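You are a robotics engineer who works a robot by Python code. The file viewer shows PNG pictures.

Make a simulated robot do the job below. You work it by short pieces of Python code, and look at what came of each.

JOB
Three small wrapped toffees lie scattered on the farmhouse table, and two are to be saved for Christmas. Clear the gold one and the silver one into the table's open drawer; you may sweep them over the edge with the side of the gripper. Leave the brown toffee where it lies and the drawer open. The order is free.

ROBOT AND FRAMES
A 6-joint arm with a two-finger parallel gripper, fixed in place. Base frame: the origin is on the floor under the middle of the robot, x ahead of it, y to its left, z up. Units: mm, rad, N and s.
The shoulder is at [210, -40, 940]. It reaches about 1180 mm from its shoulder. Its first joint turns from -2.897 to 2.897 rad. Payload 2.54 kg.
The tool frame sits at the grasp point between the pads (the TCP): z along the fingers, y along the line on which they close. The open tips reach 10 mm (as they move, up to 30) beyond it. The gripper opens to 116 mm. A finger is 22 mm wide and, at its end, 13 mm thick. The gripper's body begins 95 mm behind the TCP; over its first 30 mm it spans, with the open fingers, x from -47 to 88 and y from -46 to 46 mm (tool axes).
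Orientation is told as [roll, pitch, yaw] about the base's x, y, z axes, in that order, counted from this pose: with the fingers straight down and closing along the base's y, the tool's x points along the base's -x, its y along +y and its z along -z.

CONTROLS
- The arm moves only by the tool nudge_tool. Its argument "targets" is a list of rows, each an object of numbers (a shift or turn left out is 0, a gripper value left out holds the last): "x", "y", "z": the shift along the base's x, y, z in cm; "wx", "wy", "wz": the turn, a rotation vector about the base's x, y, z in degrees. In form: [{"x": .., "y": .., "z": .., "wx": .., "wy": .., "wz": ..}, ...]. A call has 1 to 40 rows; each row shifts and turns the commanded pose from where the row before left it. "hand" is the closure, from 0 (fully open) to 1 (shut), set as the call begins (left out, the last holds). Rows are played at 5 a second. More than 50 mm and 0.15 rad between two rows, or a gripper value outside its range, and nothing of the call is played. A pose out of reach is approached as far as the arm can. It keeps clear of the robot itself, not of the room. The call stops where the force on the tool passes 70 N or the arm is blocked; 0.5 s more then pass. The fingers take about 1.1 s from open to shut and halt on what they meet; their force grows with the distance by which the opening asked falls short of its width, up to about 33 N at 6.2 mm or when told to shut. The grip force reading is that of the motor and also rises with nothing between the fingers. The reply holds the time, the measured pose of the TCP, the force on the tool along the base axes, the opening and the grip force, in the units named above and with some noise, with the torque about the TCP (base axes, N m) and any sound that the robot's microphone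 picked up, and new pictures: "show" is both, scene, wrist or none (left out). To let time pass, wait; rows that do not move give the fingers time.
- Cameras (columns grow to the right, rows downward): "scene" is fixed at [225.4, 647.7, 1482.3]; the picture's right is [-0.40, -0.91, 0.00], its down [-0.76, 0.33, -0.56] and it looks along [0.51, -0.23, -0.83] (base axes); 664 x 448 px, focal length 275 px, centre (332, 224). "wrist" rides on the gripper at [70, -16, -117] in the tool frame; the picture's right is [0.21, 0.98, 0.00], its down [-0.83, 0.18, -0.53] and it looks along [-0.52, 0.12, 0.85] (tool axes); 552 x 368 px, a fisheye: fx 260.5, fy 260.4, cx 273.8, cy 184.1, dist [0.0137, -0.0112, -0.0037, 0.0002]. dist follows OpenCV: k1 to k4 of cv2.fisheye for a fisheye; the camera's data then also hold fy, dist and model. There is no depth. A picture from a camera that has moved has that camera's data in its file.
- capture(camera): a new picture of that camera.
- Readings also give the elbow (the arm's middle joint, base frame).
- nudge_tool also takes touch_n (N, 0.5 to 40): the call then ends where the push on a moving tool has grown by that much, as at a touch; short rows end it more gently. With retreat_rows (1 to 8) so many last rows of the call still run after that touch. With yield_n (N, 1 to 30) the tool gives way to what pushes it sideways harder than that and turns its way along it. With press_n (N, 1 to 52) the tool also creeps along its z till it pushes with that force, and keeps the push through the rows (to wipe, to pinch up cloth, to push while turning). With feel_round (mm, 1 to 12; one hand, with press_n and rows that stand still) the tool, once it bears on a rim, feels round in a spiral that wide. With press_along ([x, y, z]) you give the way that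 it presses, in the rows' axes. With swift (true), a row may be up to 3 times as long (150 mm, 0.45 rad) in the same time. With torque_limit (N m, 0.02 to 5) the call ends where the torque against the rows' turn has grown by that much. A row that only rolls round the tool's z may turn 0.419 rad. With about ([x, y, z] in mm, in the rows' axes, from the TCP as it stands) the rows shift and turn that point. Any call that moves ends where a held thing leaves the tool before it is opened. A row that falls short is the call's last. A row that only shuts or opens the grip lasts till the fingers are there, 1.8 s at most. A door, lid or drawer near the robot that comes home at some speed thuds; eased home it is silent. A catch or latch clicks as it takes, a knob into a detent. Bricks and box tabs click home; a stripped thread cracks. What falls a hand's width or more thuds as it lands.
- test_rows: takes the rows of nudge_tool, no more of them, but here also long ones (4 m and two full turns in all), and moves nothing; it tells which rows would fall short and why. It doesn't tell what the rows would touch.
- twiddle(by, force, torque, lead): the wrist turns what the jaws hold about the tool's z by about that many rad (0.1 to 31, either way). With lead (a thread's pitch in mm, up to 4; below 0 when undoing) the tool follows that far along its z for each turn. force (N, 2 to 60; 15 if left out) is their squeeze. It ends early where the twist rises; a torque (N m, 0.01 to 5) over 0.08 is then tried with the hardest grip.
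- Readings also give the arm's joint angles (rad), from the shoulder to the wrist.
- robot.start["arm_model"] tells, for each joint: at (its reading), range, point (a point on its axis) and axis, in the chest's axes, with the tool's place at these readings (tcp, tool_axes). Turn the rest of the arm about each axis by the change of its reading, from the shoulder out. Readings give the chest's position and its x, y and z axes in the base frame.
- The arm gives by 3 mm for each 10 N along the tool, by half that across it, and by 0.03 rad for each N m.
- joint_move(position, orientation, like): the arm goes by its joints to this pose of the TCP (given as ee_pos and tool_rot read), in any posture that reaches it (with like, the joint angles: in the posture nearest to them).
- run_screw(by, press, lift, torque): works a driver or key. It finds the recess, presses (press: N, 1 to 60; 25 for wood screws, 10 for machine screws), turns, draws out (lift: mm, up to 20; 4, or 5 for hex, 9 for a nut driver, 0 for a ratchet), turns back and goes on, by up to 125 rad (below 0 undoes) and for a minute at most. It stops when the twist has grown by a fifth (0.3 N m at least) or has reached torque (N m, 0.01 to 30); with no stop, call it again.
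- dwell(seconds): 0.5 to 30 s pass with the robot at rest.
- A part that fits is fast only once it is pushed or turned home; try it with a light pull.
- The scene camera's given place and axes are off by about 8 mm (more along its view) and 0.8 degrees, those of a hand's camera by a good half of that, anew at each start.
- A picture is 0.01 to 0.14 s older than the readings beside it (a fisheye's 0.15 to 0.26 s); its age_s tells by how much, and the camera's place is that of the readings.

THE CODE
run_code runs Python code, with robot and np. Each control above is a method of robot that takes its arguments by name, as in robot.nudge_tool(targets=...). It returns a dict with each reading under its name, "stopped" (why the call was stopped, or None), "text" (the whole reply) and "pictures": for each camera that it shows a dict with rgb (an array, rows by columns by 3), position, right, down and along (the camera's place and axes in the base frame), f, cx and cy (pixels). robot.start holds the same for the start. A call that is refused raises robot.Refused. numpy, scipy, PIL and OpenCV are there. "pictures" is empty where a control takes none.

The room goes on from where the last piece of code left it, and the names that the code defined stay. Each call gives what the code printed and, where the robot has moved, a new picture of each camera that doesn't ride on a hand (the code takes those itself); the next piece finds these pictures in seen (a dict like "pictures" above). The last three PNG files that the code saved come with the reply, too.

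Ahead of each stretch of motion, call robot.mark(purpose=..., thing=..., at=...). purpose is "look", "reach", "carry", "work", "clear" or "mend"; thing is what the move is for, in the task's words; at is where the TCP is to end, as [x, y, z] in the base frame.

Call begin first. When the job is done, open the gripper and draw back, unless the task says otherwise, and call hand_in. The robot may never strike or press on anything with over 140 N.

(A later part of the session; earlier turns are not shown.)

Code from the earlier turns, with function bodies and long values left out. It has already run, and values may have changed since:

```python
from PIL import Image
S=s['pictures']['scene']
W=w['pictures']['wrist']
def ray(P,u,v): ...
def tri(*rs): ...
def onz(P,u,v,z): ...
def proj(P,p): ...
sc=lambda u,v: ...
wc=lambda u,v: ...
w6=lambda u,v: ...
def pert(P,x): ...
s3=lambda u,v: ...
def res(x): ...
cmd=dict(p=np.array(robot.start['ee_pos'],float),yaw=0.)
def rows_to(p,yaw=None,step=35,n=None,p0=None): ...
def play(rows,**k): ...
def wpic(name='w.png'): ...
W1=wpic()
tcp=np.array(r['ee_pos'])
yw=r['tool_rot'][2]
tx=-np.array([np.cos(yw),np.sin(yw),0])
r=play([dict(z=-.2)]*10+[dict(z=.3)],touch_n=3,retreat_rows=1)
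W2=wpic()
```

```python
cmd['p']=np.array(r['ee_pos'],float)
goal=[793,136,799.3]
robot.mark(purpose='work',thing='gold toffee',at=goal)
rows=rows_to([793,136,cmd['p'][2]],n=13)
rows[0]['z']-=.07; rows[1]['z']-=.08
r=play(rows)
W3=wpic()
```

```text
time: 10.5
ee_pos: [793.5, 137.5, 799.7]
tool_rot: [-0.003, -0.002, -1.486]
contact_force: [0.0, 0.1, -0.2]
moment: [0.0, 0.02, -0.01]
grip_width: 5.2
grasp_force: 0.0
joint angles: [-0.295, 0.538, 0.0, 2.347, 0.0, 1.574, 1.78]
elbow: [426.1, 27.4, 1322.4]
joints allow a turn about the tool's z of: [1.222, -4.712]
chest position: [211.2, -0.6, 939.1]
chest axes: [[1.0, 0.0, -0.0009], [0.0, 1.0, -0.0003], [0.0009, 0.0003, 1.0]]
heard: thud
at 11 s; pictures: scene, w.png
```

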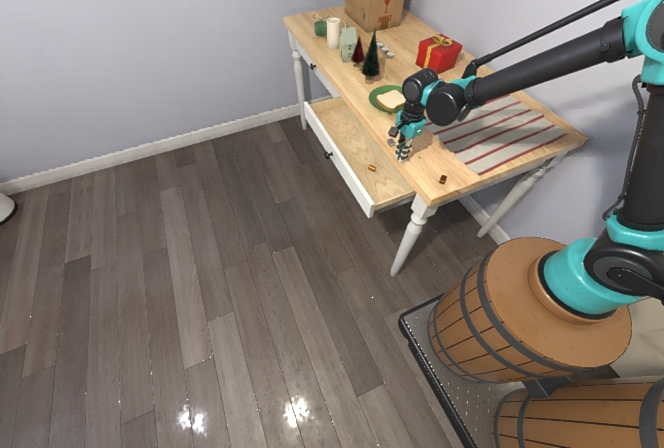

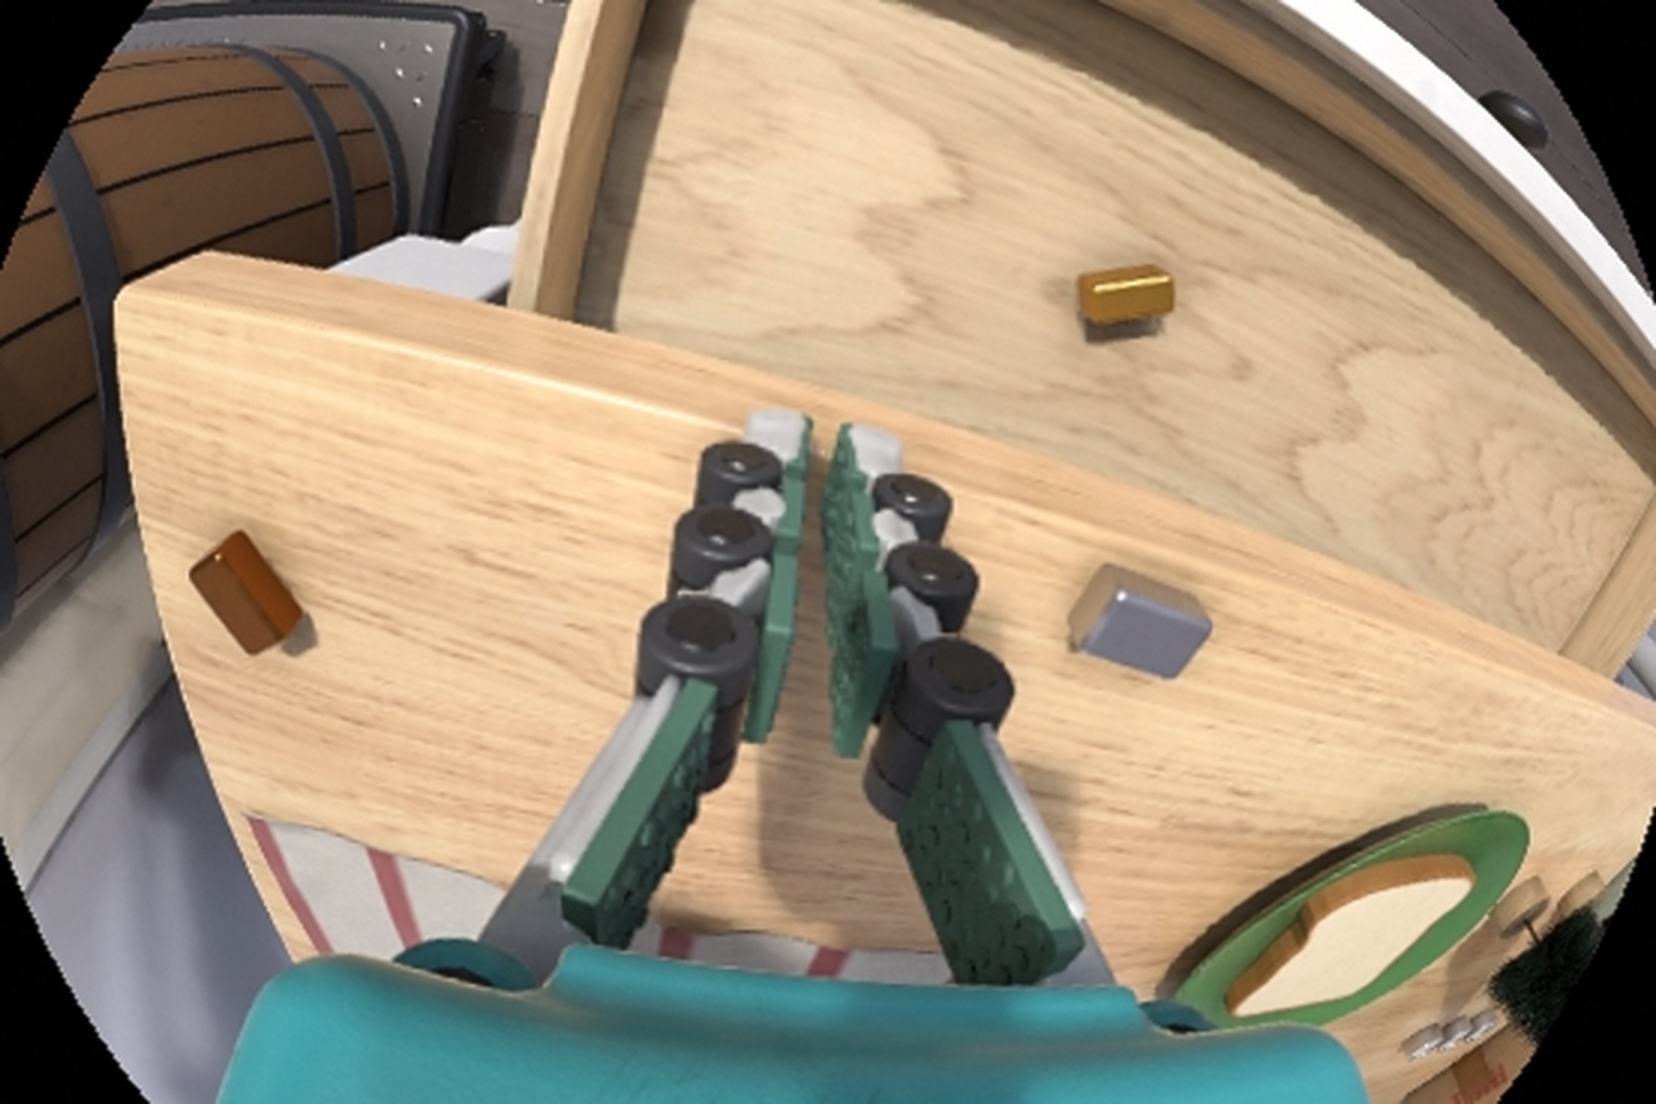

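```python
print('silver',[onz(W3,*s3(*a),778) for a in[(1118,592),(1213,622),(1175,680),(1082,650)]])
p0=cmd['p'].copy(); p3=np.array([880,90,799.5])
p1=p0+[10,-45,22]; p2=p3+[-25,-12,22]
n=9; t=np.linspace(0,1,n+1); s=(3*t**2-2*t**3)[:,None]
B=(1-s)**3*p0+3*(1-s)**2*s*p1+3*(1-s)*s**2*p2+s**3*p3
print(B.round(0))
rows=[dict(x=d[0]/10,y=d[1]/10,z=d[2]/10,wz=-7*a) for d,a in zip(np.diff(B,axis=0),np.diff(s[:,0]))]
robot.mark(purpose='reach',thing='silver toffee',at=p3.tolist())
r=play(rows)
W4=wpic()
```

```text
silver [array([865.5, 132.5, 778. ]), array([895. , 131.9, 778. ]), array([895.4, 112.7, 778. ]), array([865.3, 114.8, 778. ])]
[[793. 136. 799.]
 [794. 131. 801.]
 [799. 120. 807.]
 [808. 107. 812.]
 [822.  96. 815.]
 [840.  89. 815.]
 [856.  86. 812.]
 [869.  87. 807.]
 [877.  89. 802.]
 [880.  90. 800.]]
time: 12.7
ee_pos: [882.8, 91.1, 799.3]
tool_rot: [-0.004, -0.004, -1.605]
contact_force: [-1.1, -0.7, -1.4]
moment: [-0.01, 0.0, 0.03]
grip_width: 5.2
grasp_force: 0.1
joint angles: [-0.194, 0.667, 0.0, 2.238, -0.002, 1.574, 1.798]
elbow: [482.0, 15.6, 1289.7]
joints allow a turn about the tool's z of: [1.222, -4.712]
chest position: [211.3, -0.8, 939.1]
chest axes: [[1.0, -0.0001, -0.001], [0.0001, 1.0, -0.0002], [0.001, 0.0002, 1.0]]
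at 13 s; pictures: scene, w.png
```

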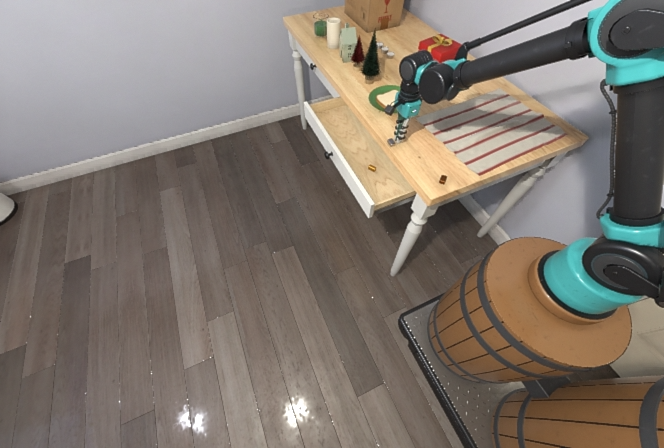

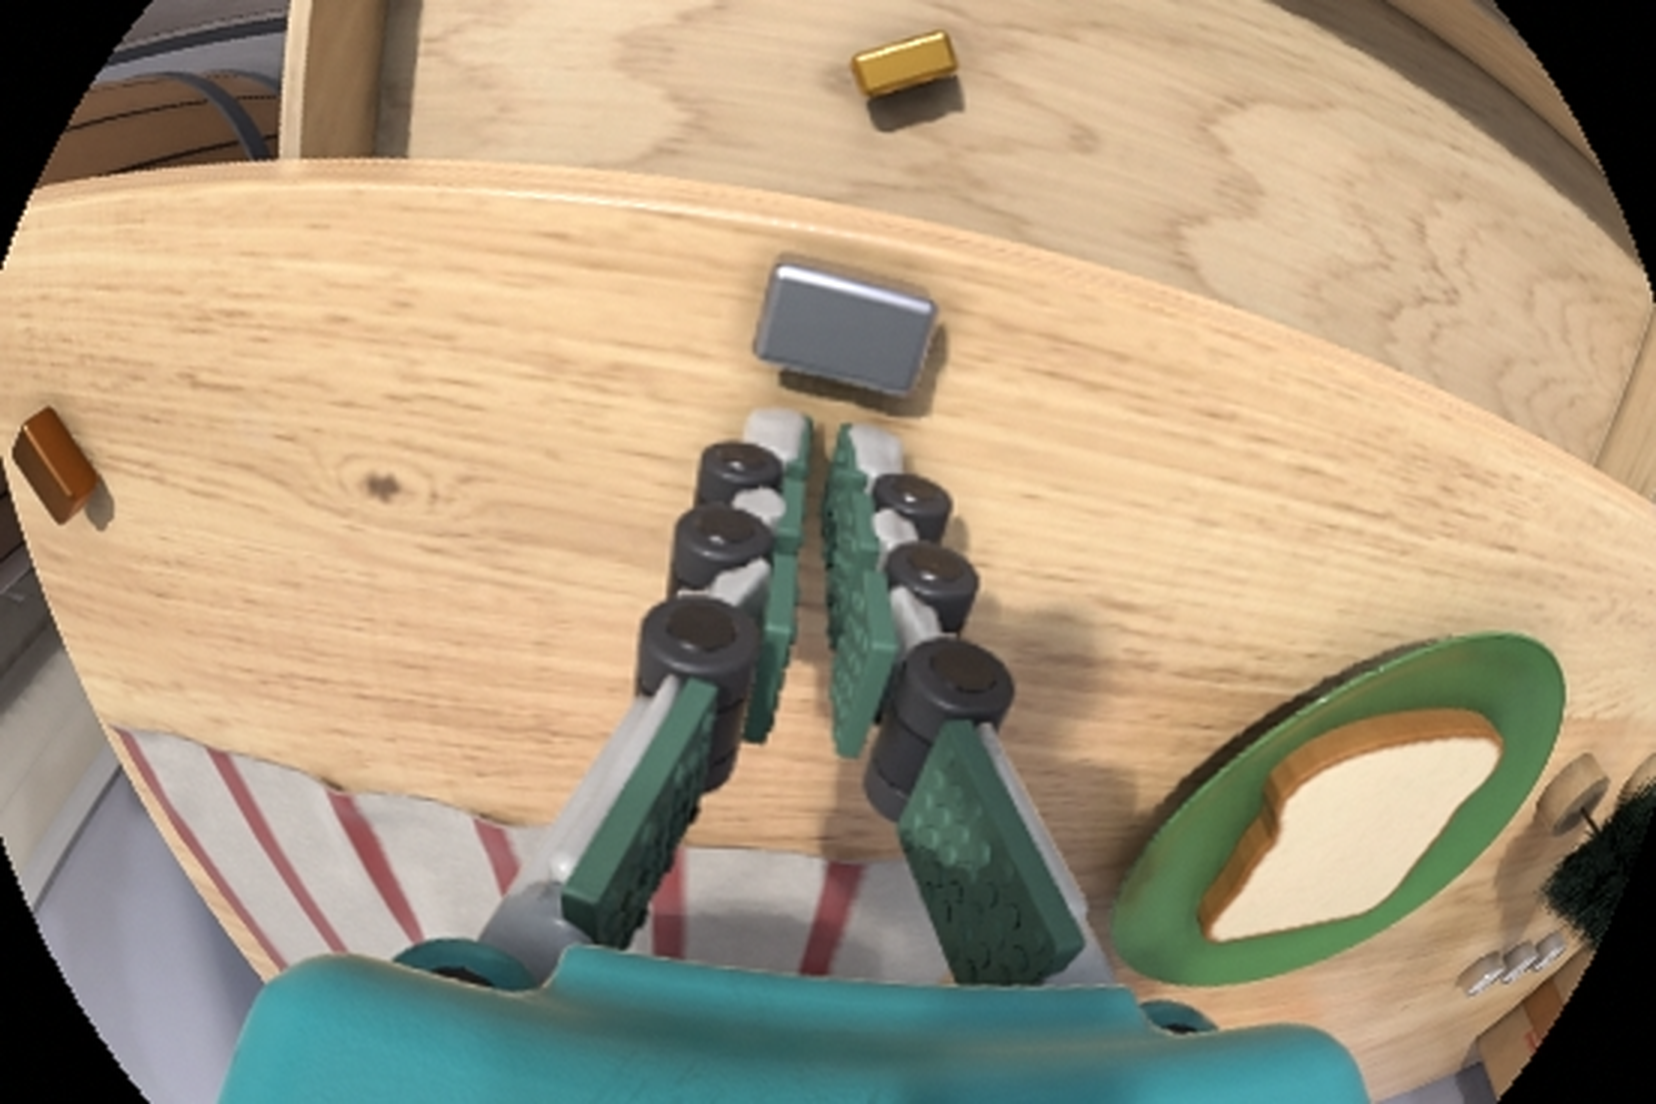

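```python
goal=[881,136,799.5]
robot.mark(purpose='work',thing='silver toffee',at=goal)
r=play(rows_to(goal,n=7))
W5=wpic()
```

```text
time: 14.5
ee_pos: [883.4, 136.5, 799.2]
tool_rot: [-0.004, -0.004, -1.605]
contact_force: [0.3, -0.4, 0.8]
moment: [-0.03, 0.02, 0.01]
grip_width: 5.2
grasp_force: 0.0
joint angles: [-0.257, 0.682, 0.0, 2.22, -0.003, 1.574, 1.861]
elbow: [481.6, 32.7, 1285.6]
joints allow a turn about the tool's z of: [1.047, -4.712]
chest position: [211.2, -0.6, 939.1]
chest axes: [[1.0, 0.0, -0.001], [0.0, 1.0, -0.0003], [0.001, 0.0003, 1.0]]
heard: thud
at 15 s; pictures: scene, w.png
```

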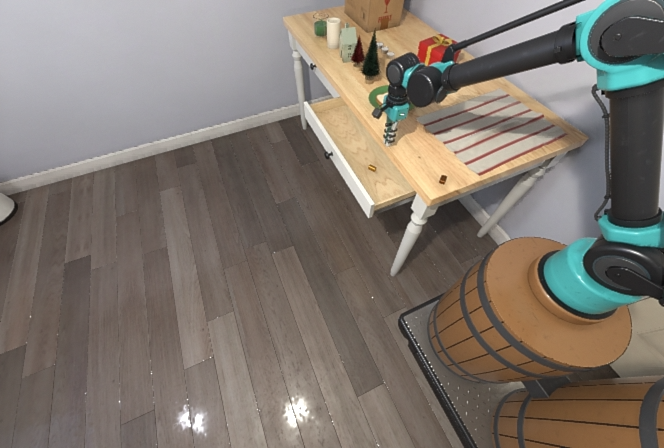

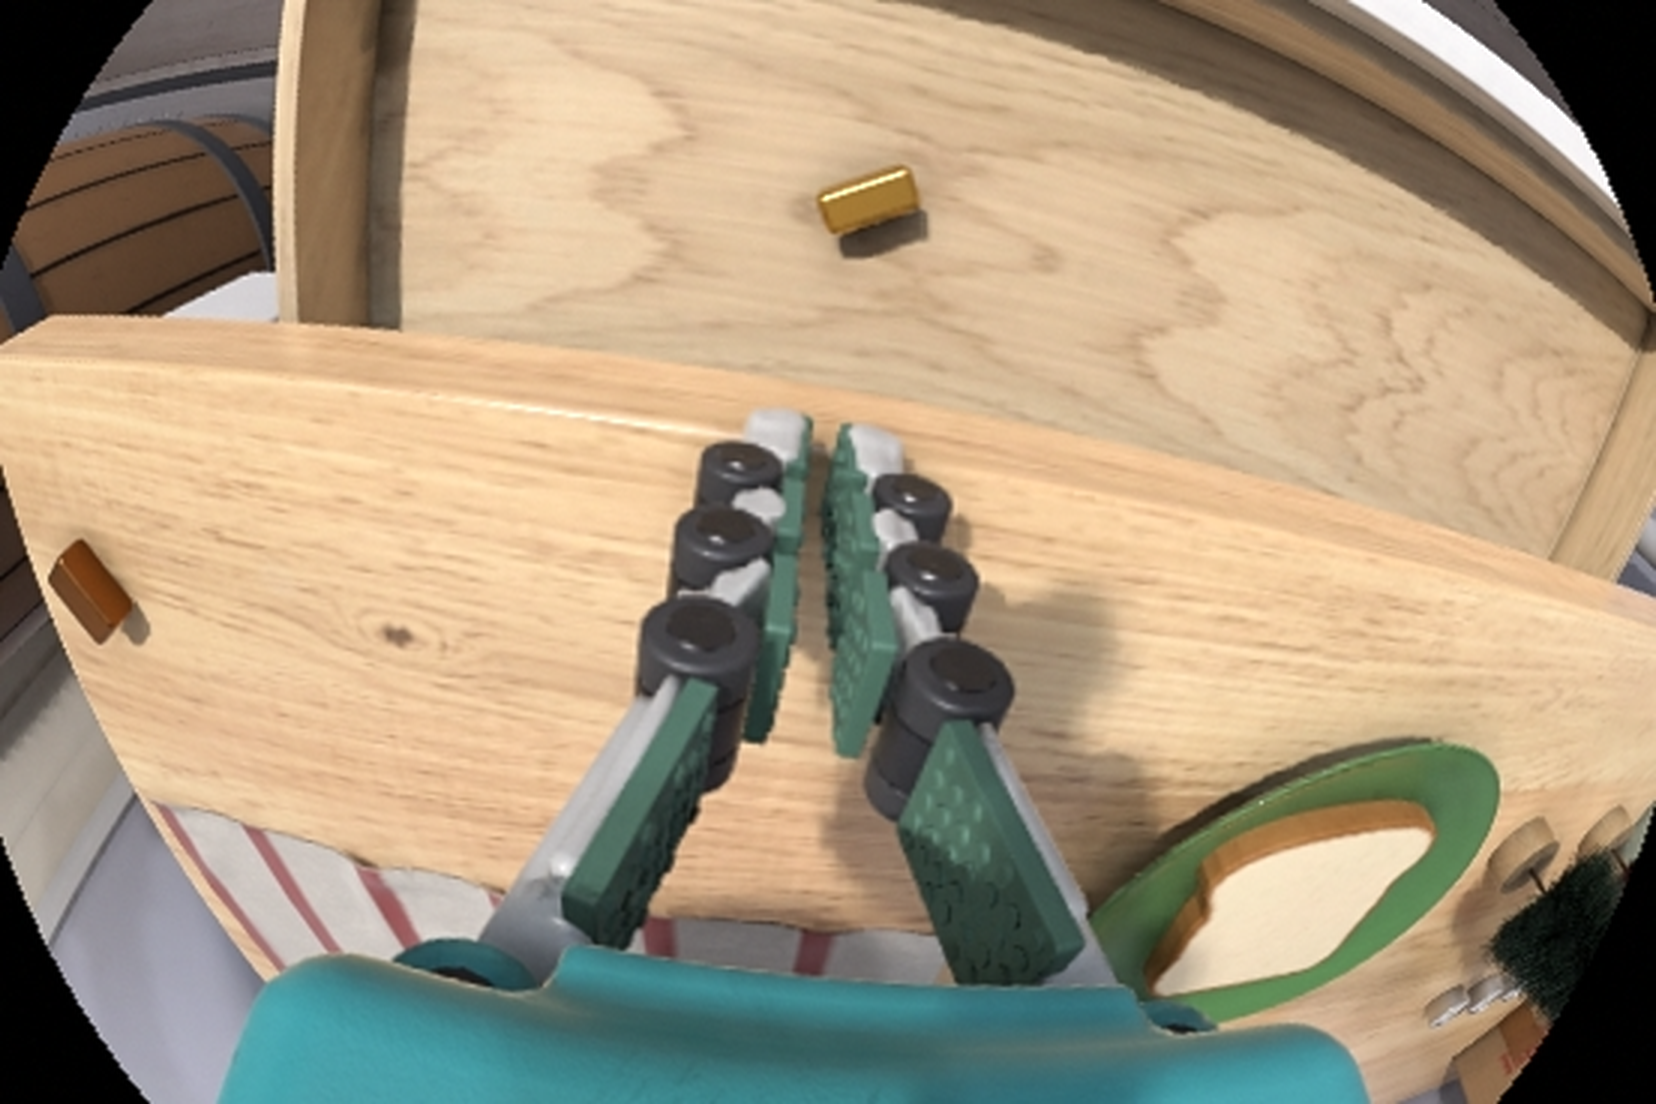

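```python
def savg(n=6):
    return np.mean([robot.capture(camera='scene')['pictures']['scene']['rgb'].astype(float) for _ in range(n)],0).astype(np.uint8)
A=savg()
Image.fromarray(A).crop((330,110,450,220)).resize((1200,1100),Image.LANCZOS).save('s.png')
Image.fromarray(A).crop((240,90,520,330)).resize((1400,1200),Image.LANCZOS).save('s2.png')
S2=pert(S,o_x[:6]) if 'o_x' in globals() else pert(S,np.array([.013,.018,.009,-1.8,.35,-10.6]))
print('gold',tri(ray(W3,*s3(1126,294)),ray(W4,*s3(904,64)),ray(W5,*s3(868,200))))
for y in(160,140,120,100,80,60): print(y,(proj(S2,[882,y,665])-[330,110])*10,proj(W5,[882,y,665])*3)
```

```text
gold (array([890.3, 181.5, 656. ]), [np.float64(1.8), np.float64(0.8), np.float64(1.6)])
160 [494.03597939 558.43836827] [833.36412737 257.66216387]
140 [537.53983677 544.10588907] [822.00250621 315.34313533]
120 [580.71596496 529.88138126] [811.2414806  370.78450802]
100 [623.5680534  515.76362934] [801.13536431 423.58283721]
80 [666.09973636 501.75143598] [791.71077113 473.47436435]
60 [708.31459397 487.84362171] [782.97092222 520.32084885]
at 15 s; pictures: s.png, s2.png
```

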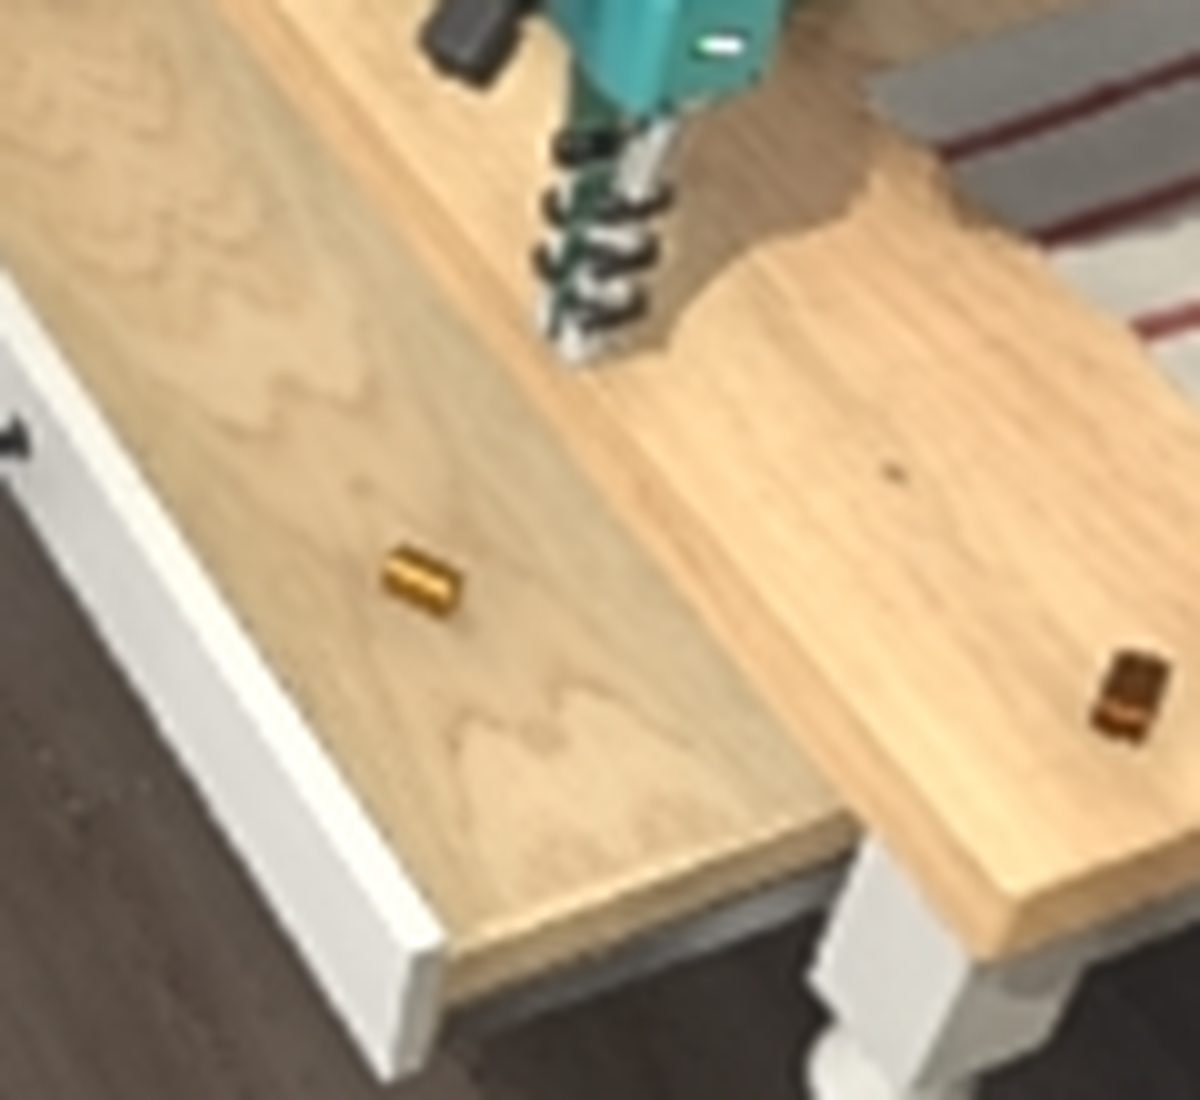

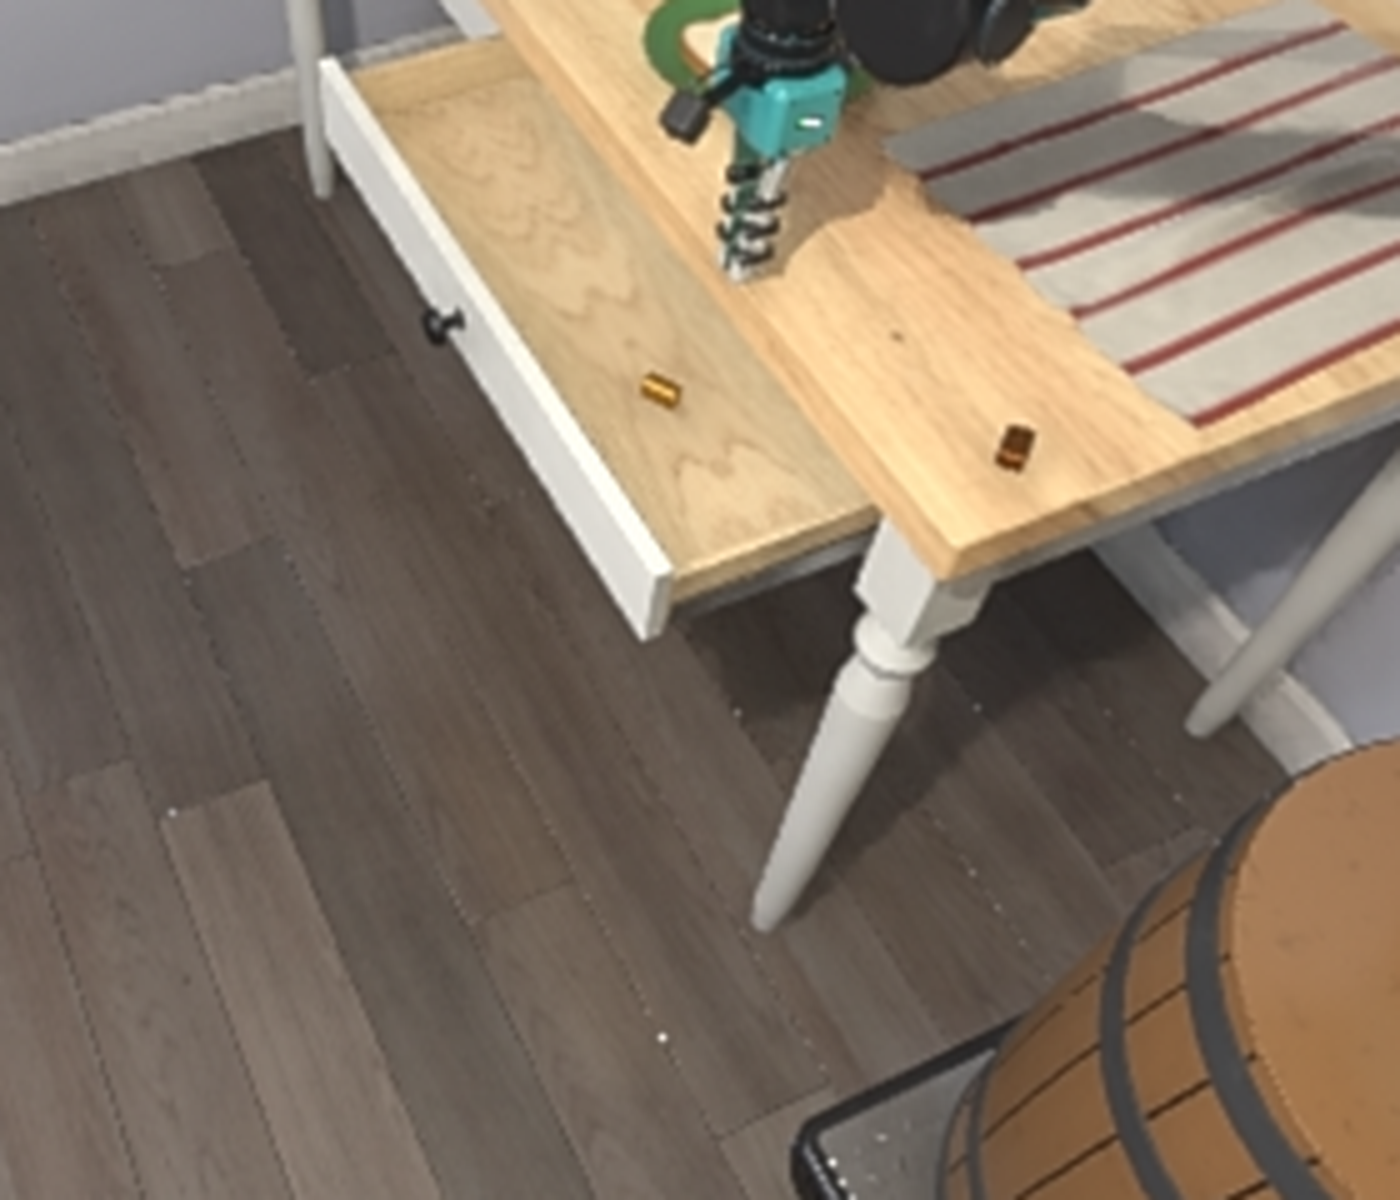

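```python
goal=[850,390,850]
rows=rows_to(goal,step=36)
print(robot.test_rows(targets=rows)['text'])
robot.mark(purpose='clear',thing='silver toffee',at=goal)
r=play(rows,hand=0)
W6=wpic()
```

```text
every row is in reach
time: 18.1
ee_pos: [850.1, 388.5, 849.8]
tool_rot: [-0.003, -0.002, -1.605]
contact_force: [0.3, -0.3, 0.4]
moment: [0.0, -0.01, 0.02]
grip_width: 115.9
grasp_force: 0.1
joint angles: [-0.59, 0.77, 0.0, 1.997, 0.0, 1.571, 2.194]
elbow: [467.5, 132.6, 1259.4]
joints allow a turn about the tool's z of: [0.698, -5.061]
chest position: [211.0, 0.7, 939.1]
chest axes: [[1.0, 0.0, -0.001], [0.0, 1.0, -0.001], [0.001, 0.001, 1.0]]
at 18 s; pictures: scene, w.png
```

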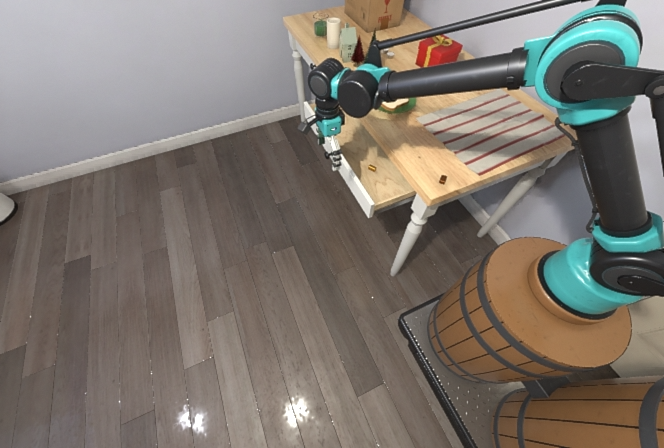

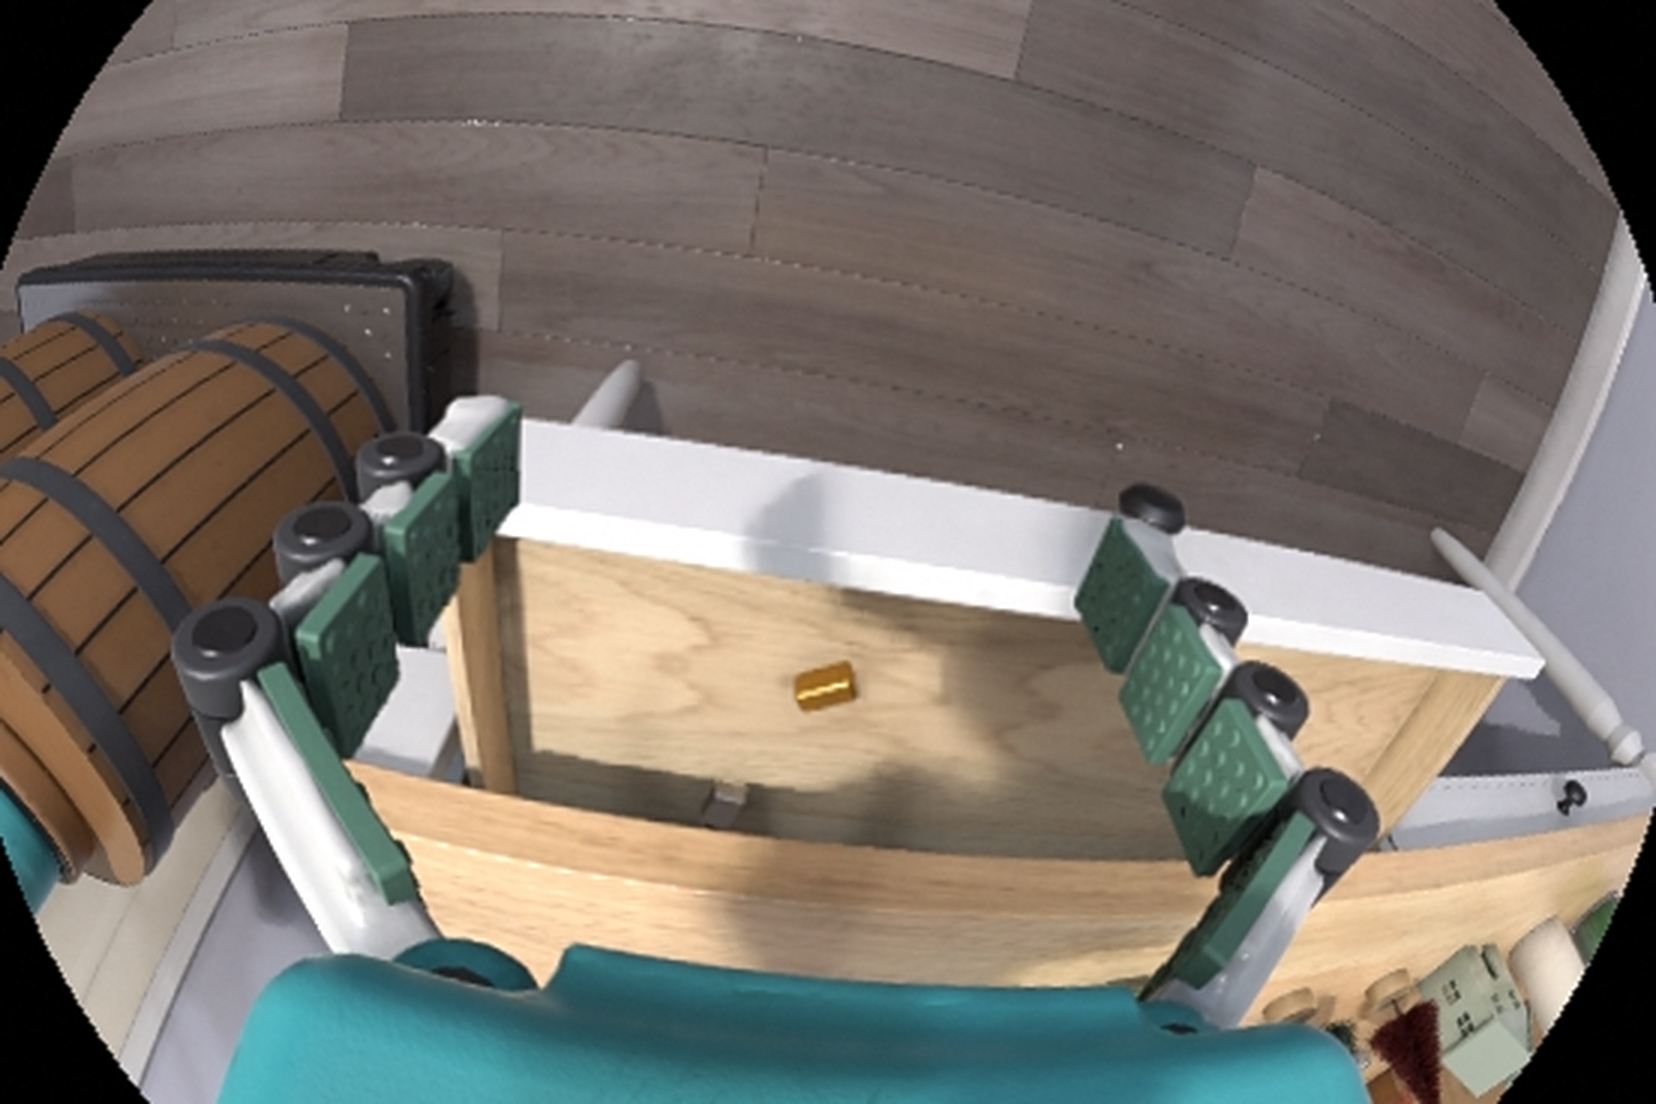

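```python
Wa=np.mean([robot.capture(camera='wrist')['pictures']['wrist']['rgb'].astype(float) for _ in range(6)],0).astype(np.uint8)
Image.fromarray(Wa).crop((200,205,320,295)).resize((1200,900),Image.LANCZOS).save('w.png')
print('silver',onz(W6,*s3(724,806),655),'gold',onz(W6,*s3(826,686),655))
A=savg(); im=Image.new('RGB',(1920,720))
for i,a in enumerate((S['rgb'],A)): im.paste(Image.fromarray(a).crop((275,0,595,240)).resize((960,720),Image.LANCZOS),(960*i,0))
im.save('s.png')
```

```text
silver [847.3  68.7 655. ] gold [891.1 181.8 655. ]
at 18 s; pictures: w.png, s.png
```

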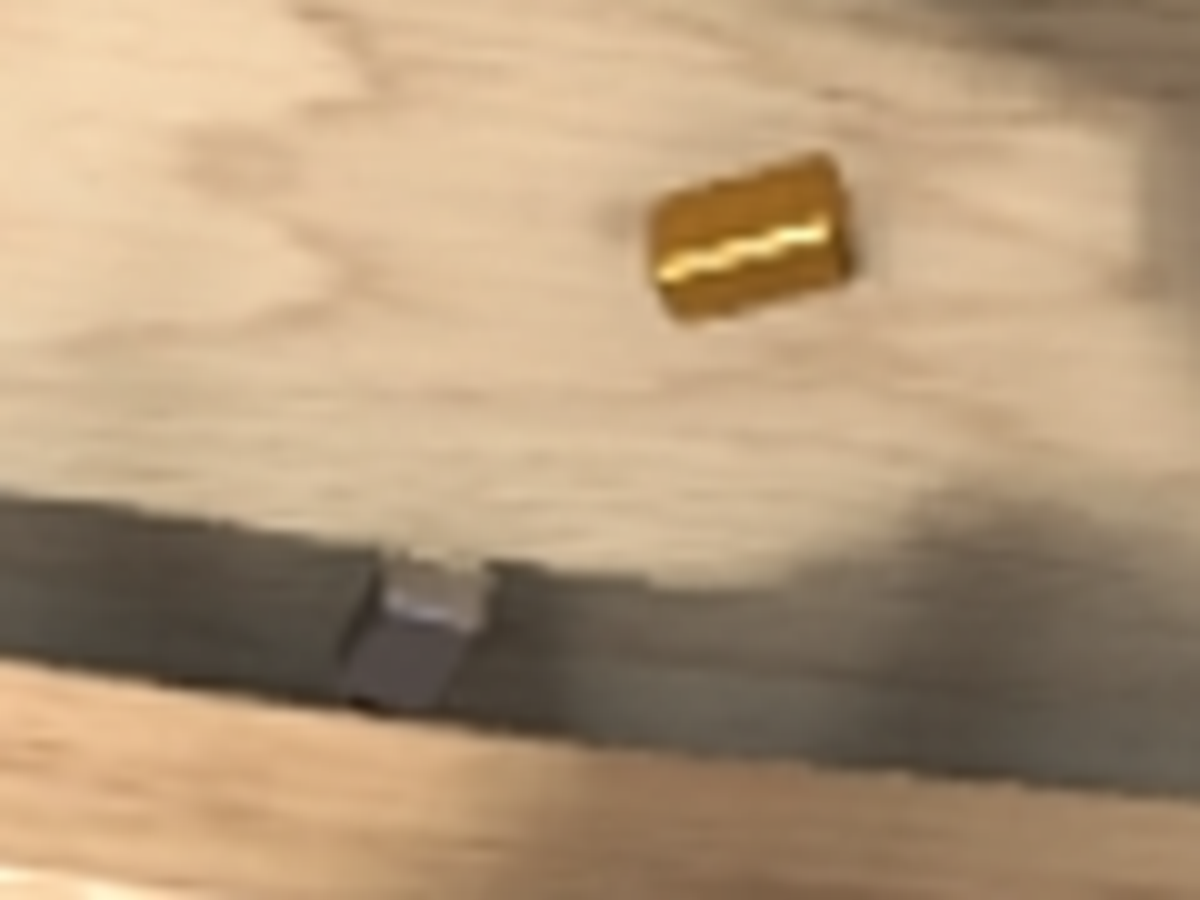

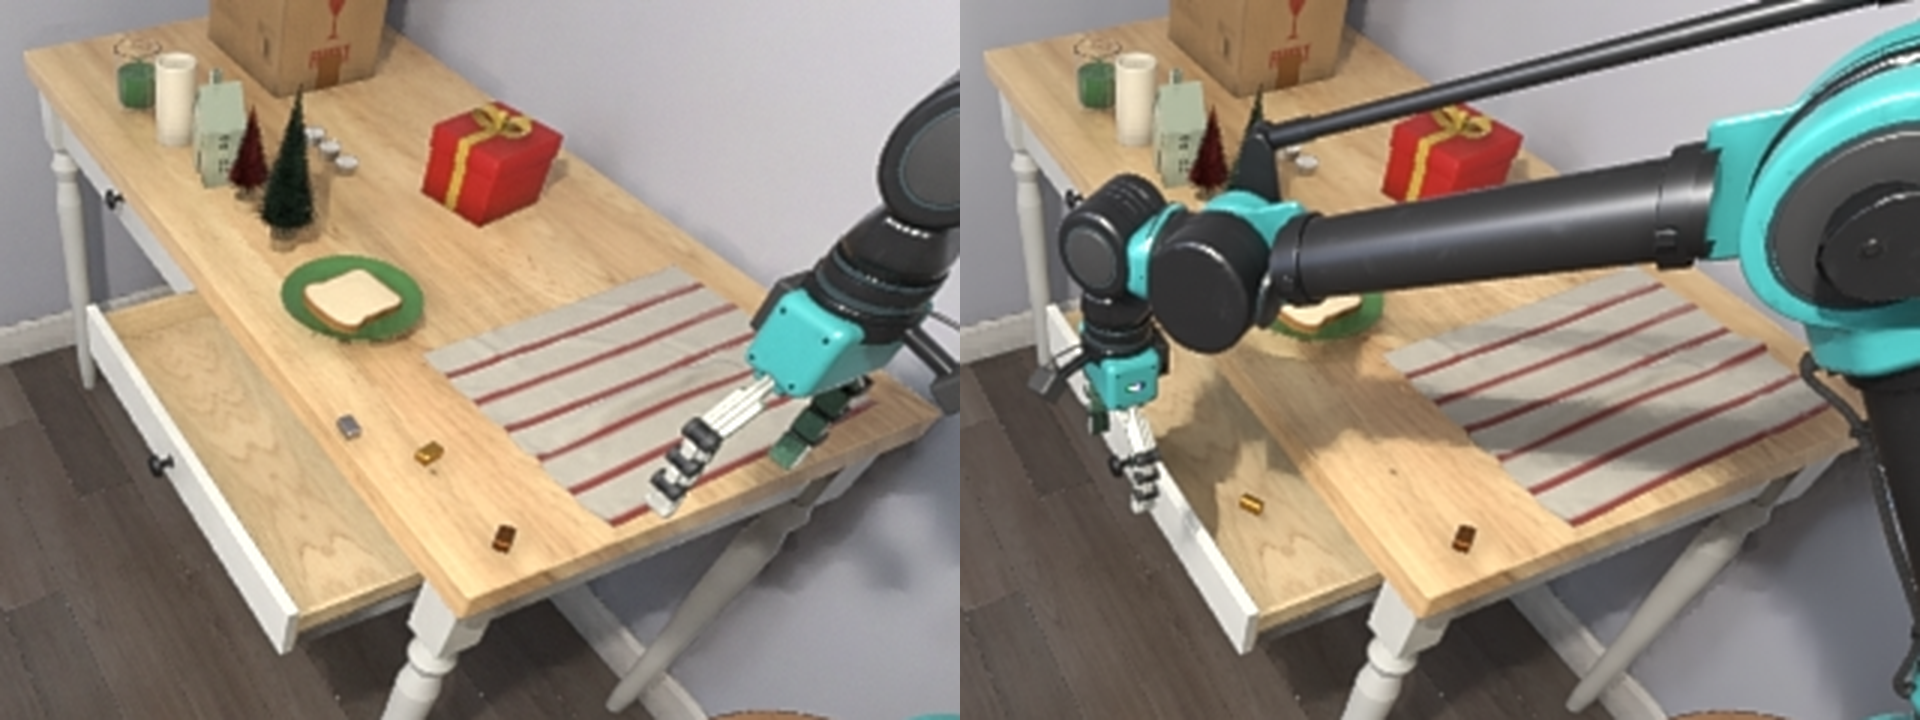

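Request:
hand_in()

```text
Handed in.
```

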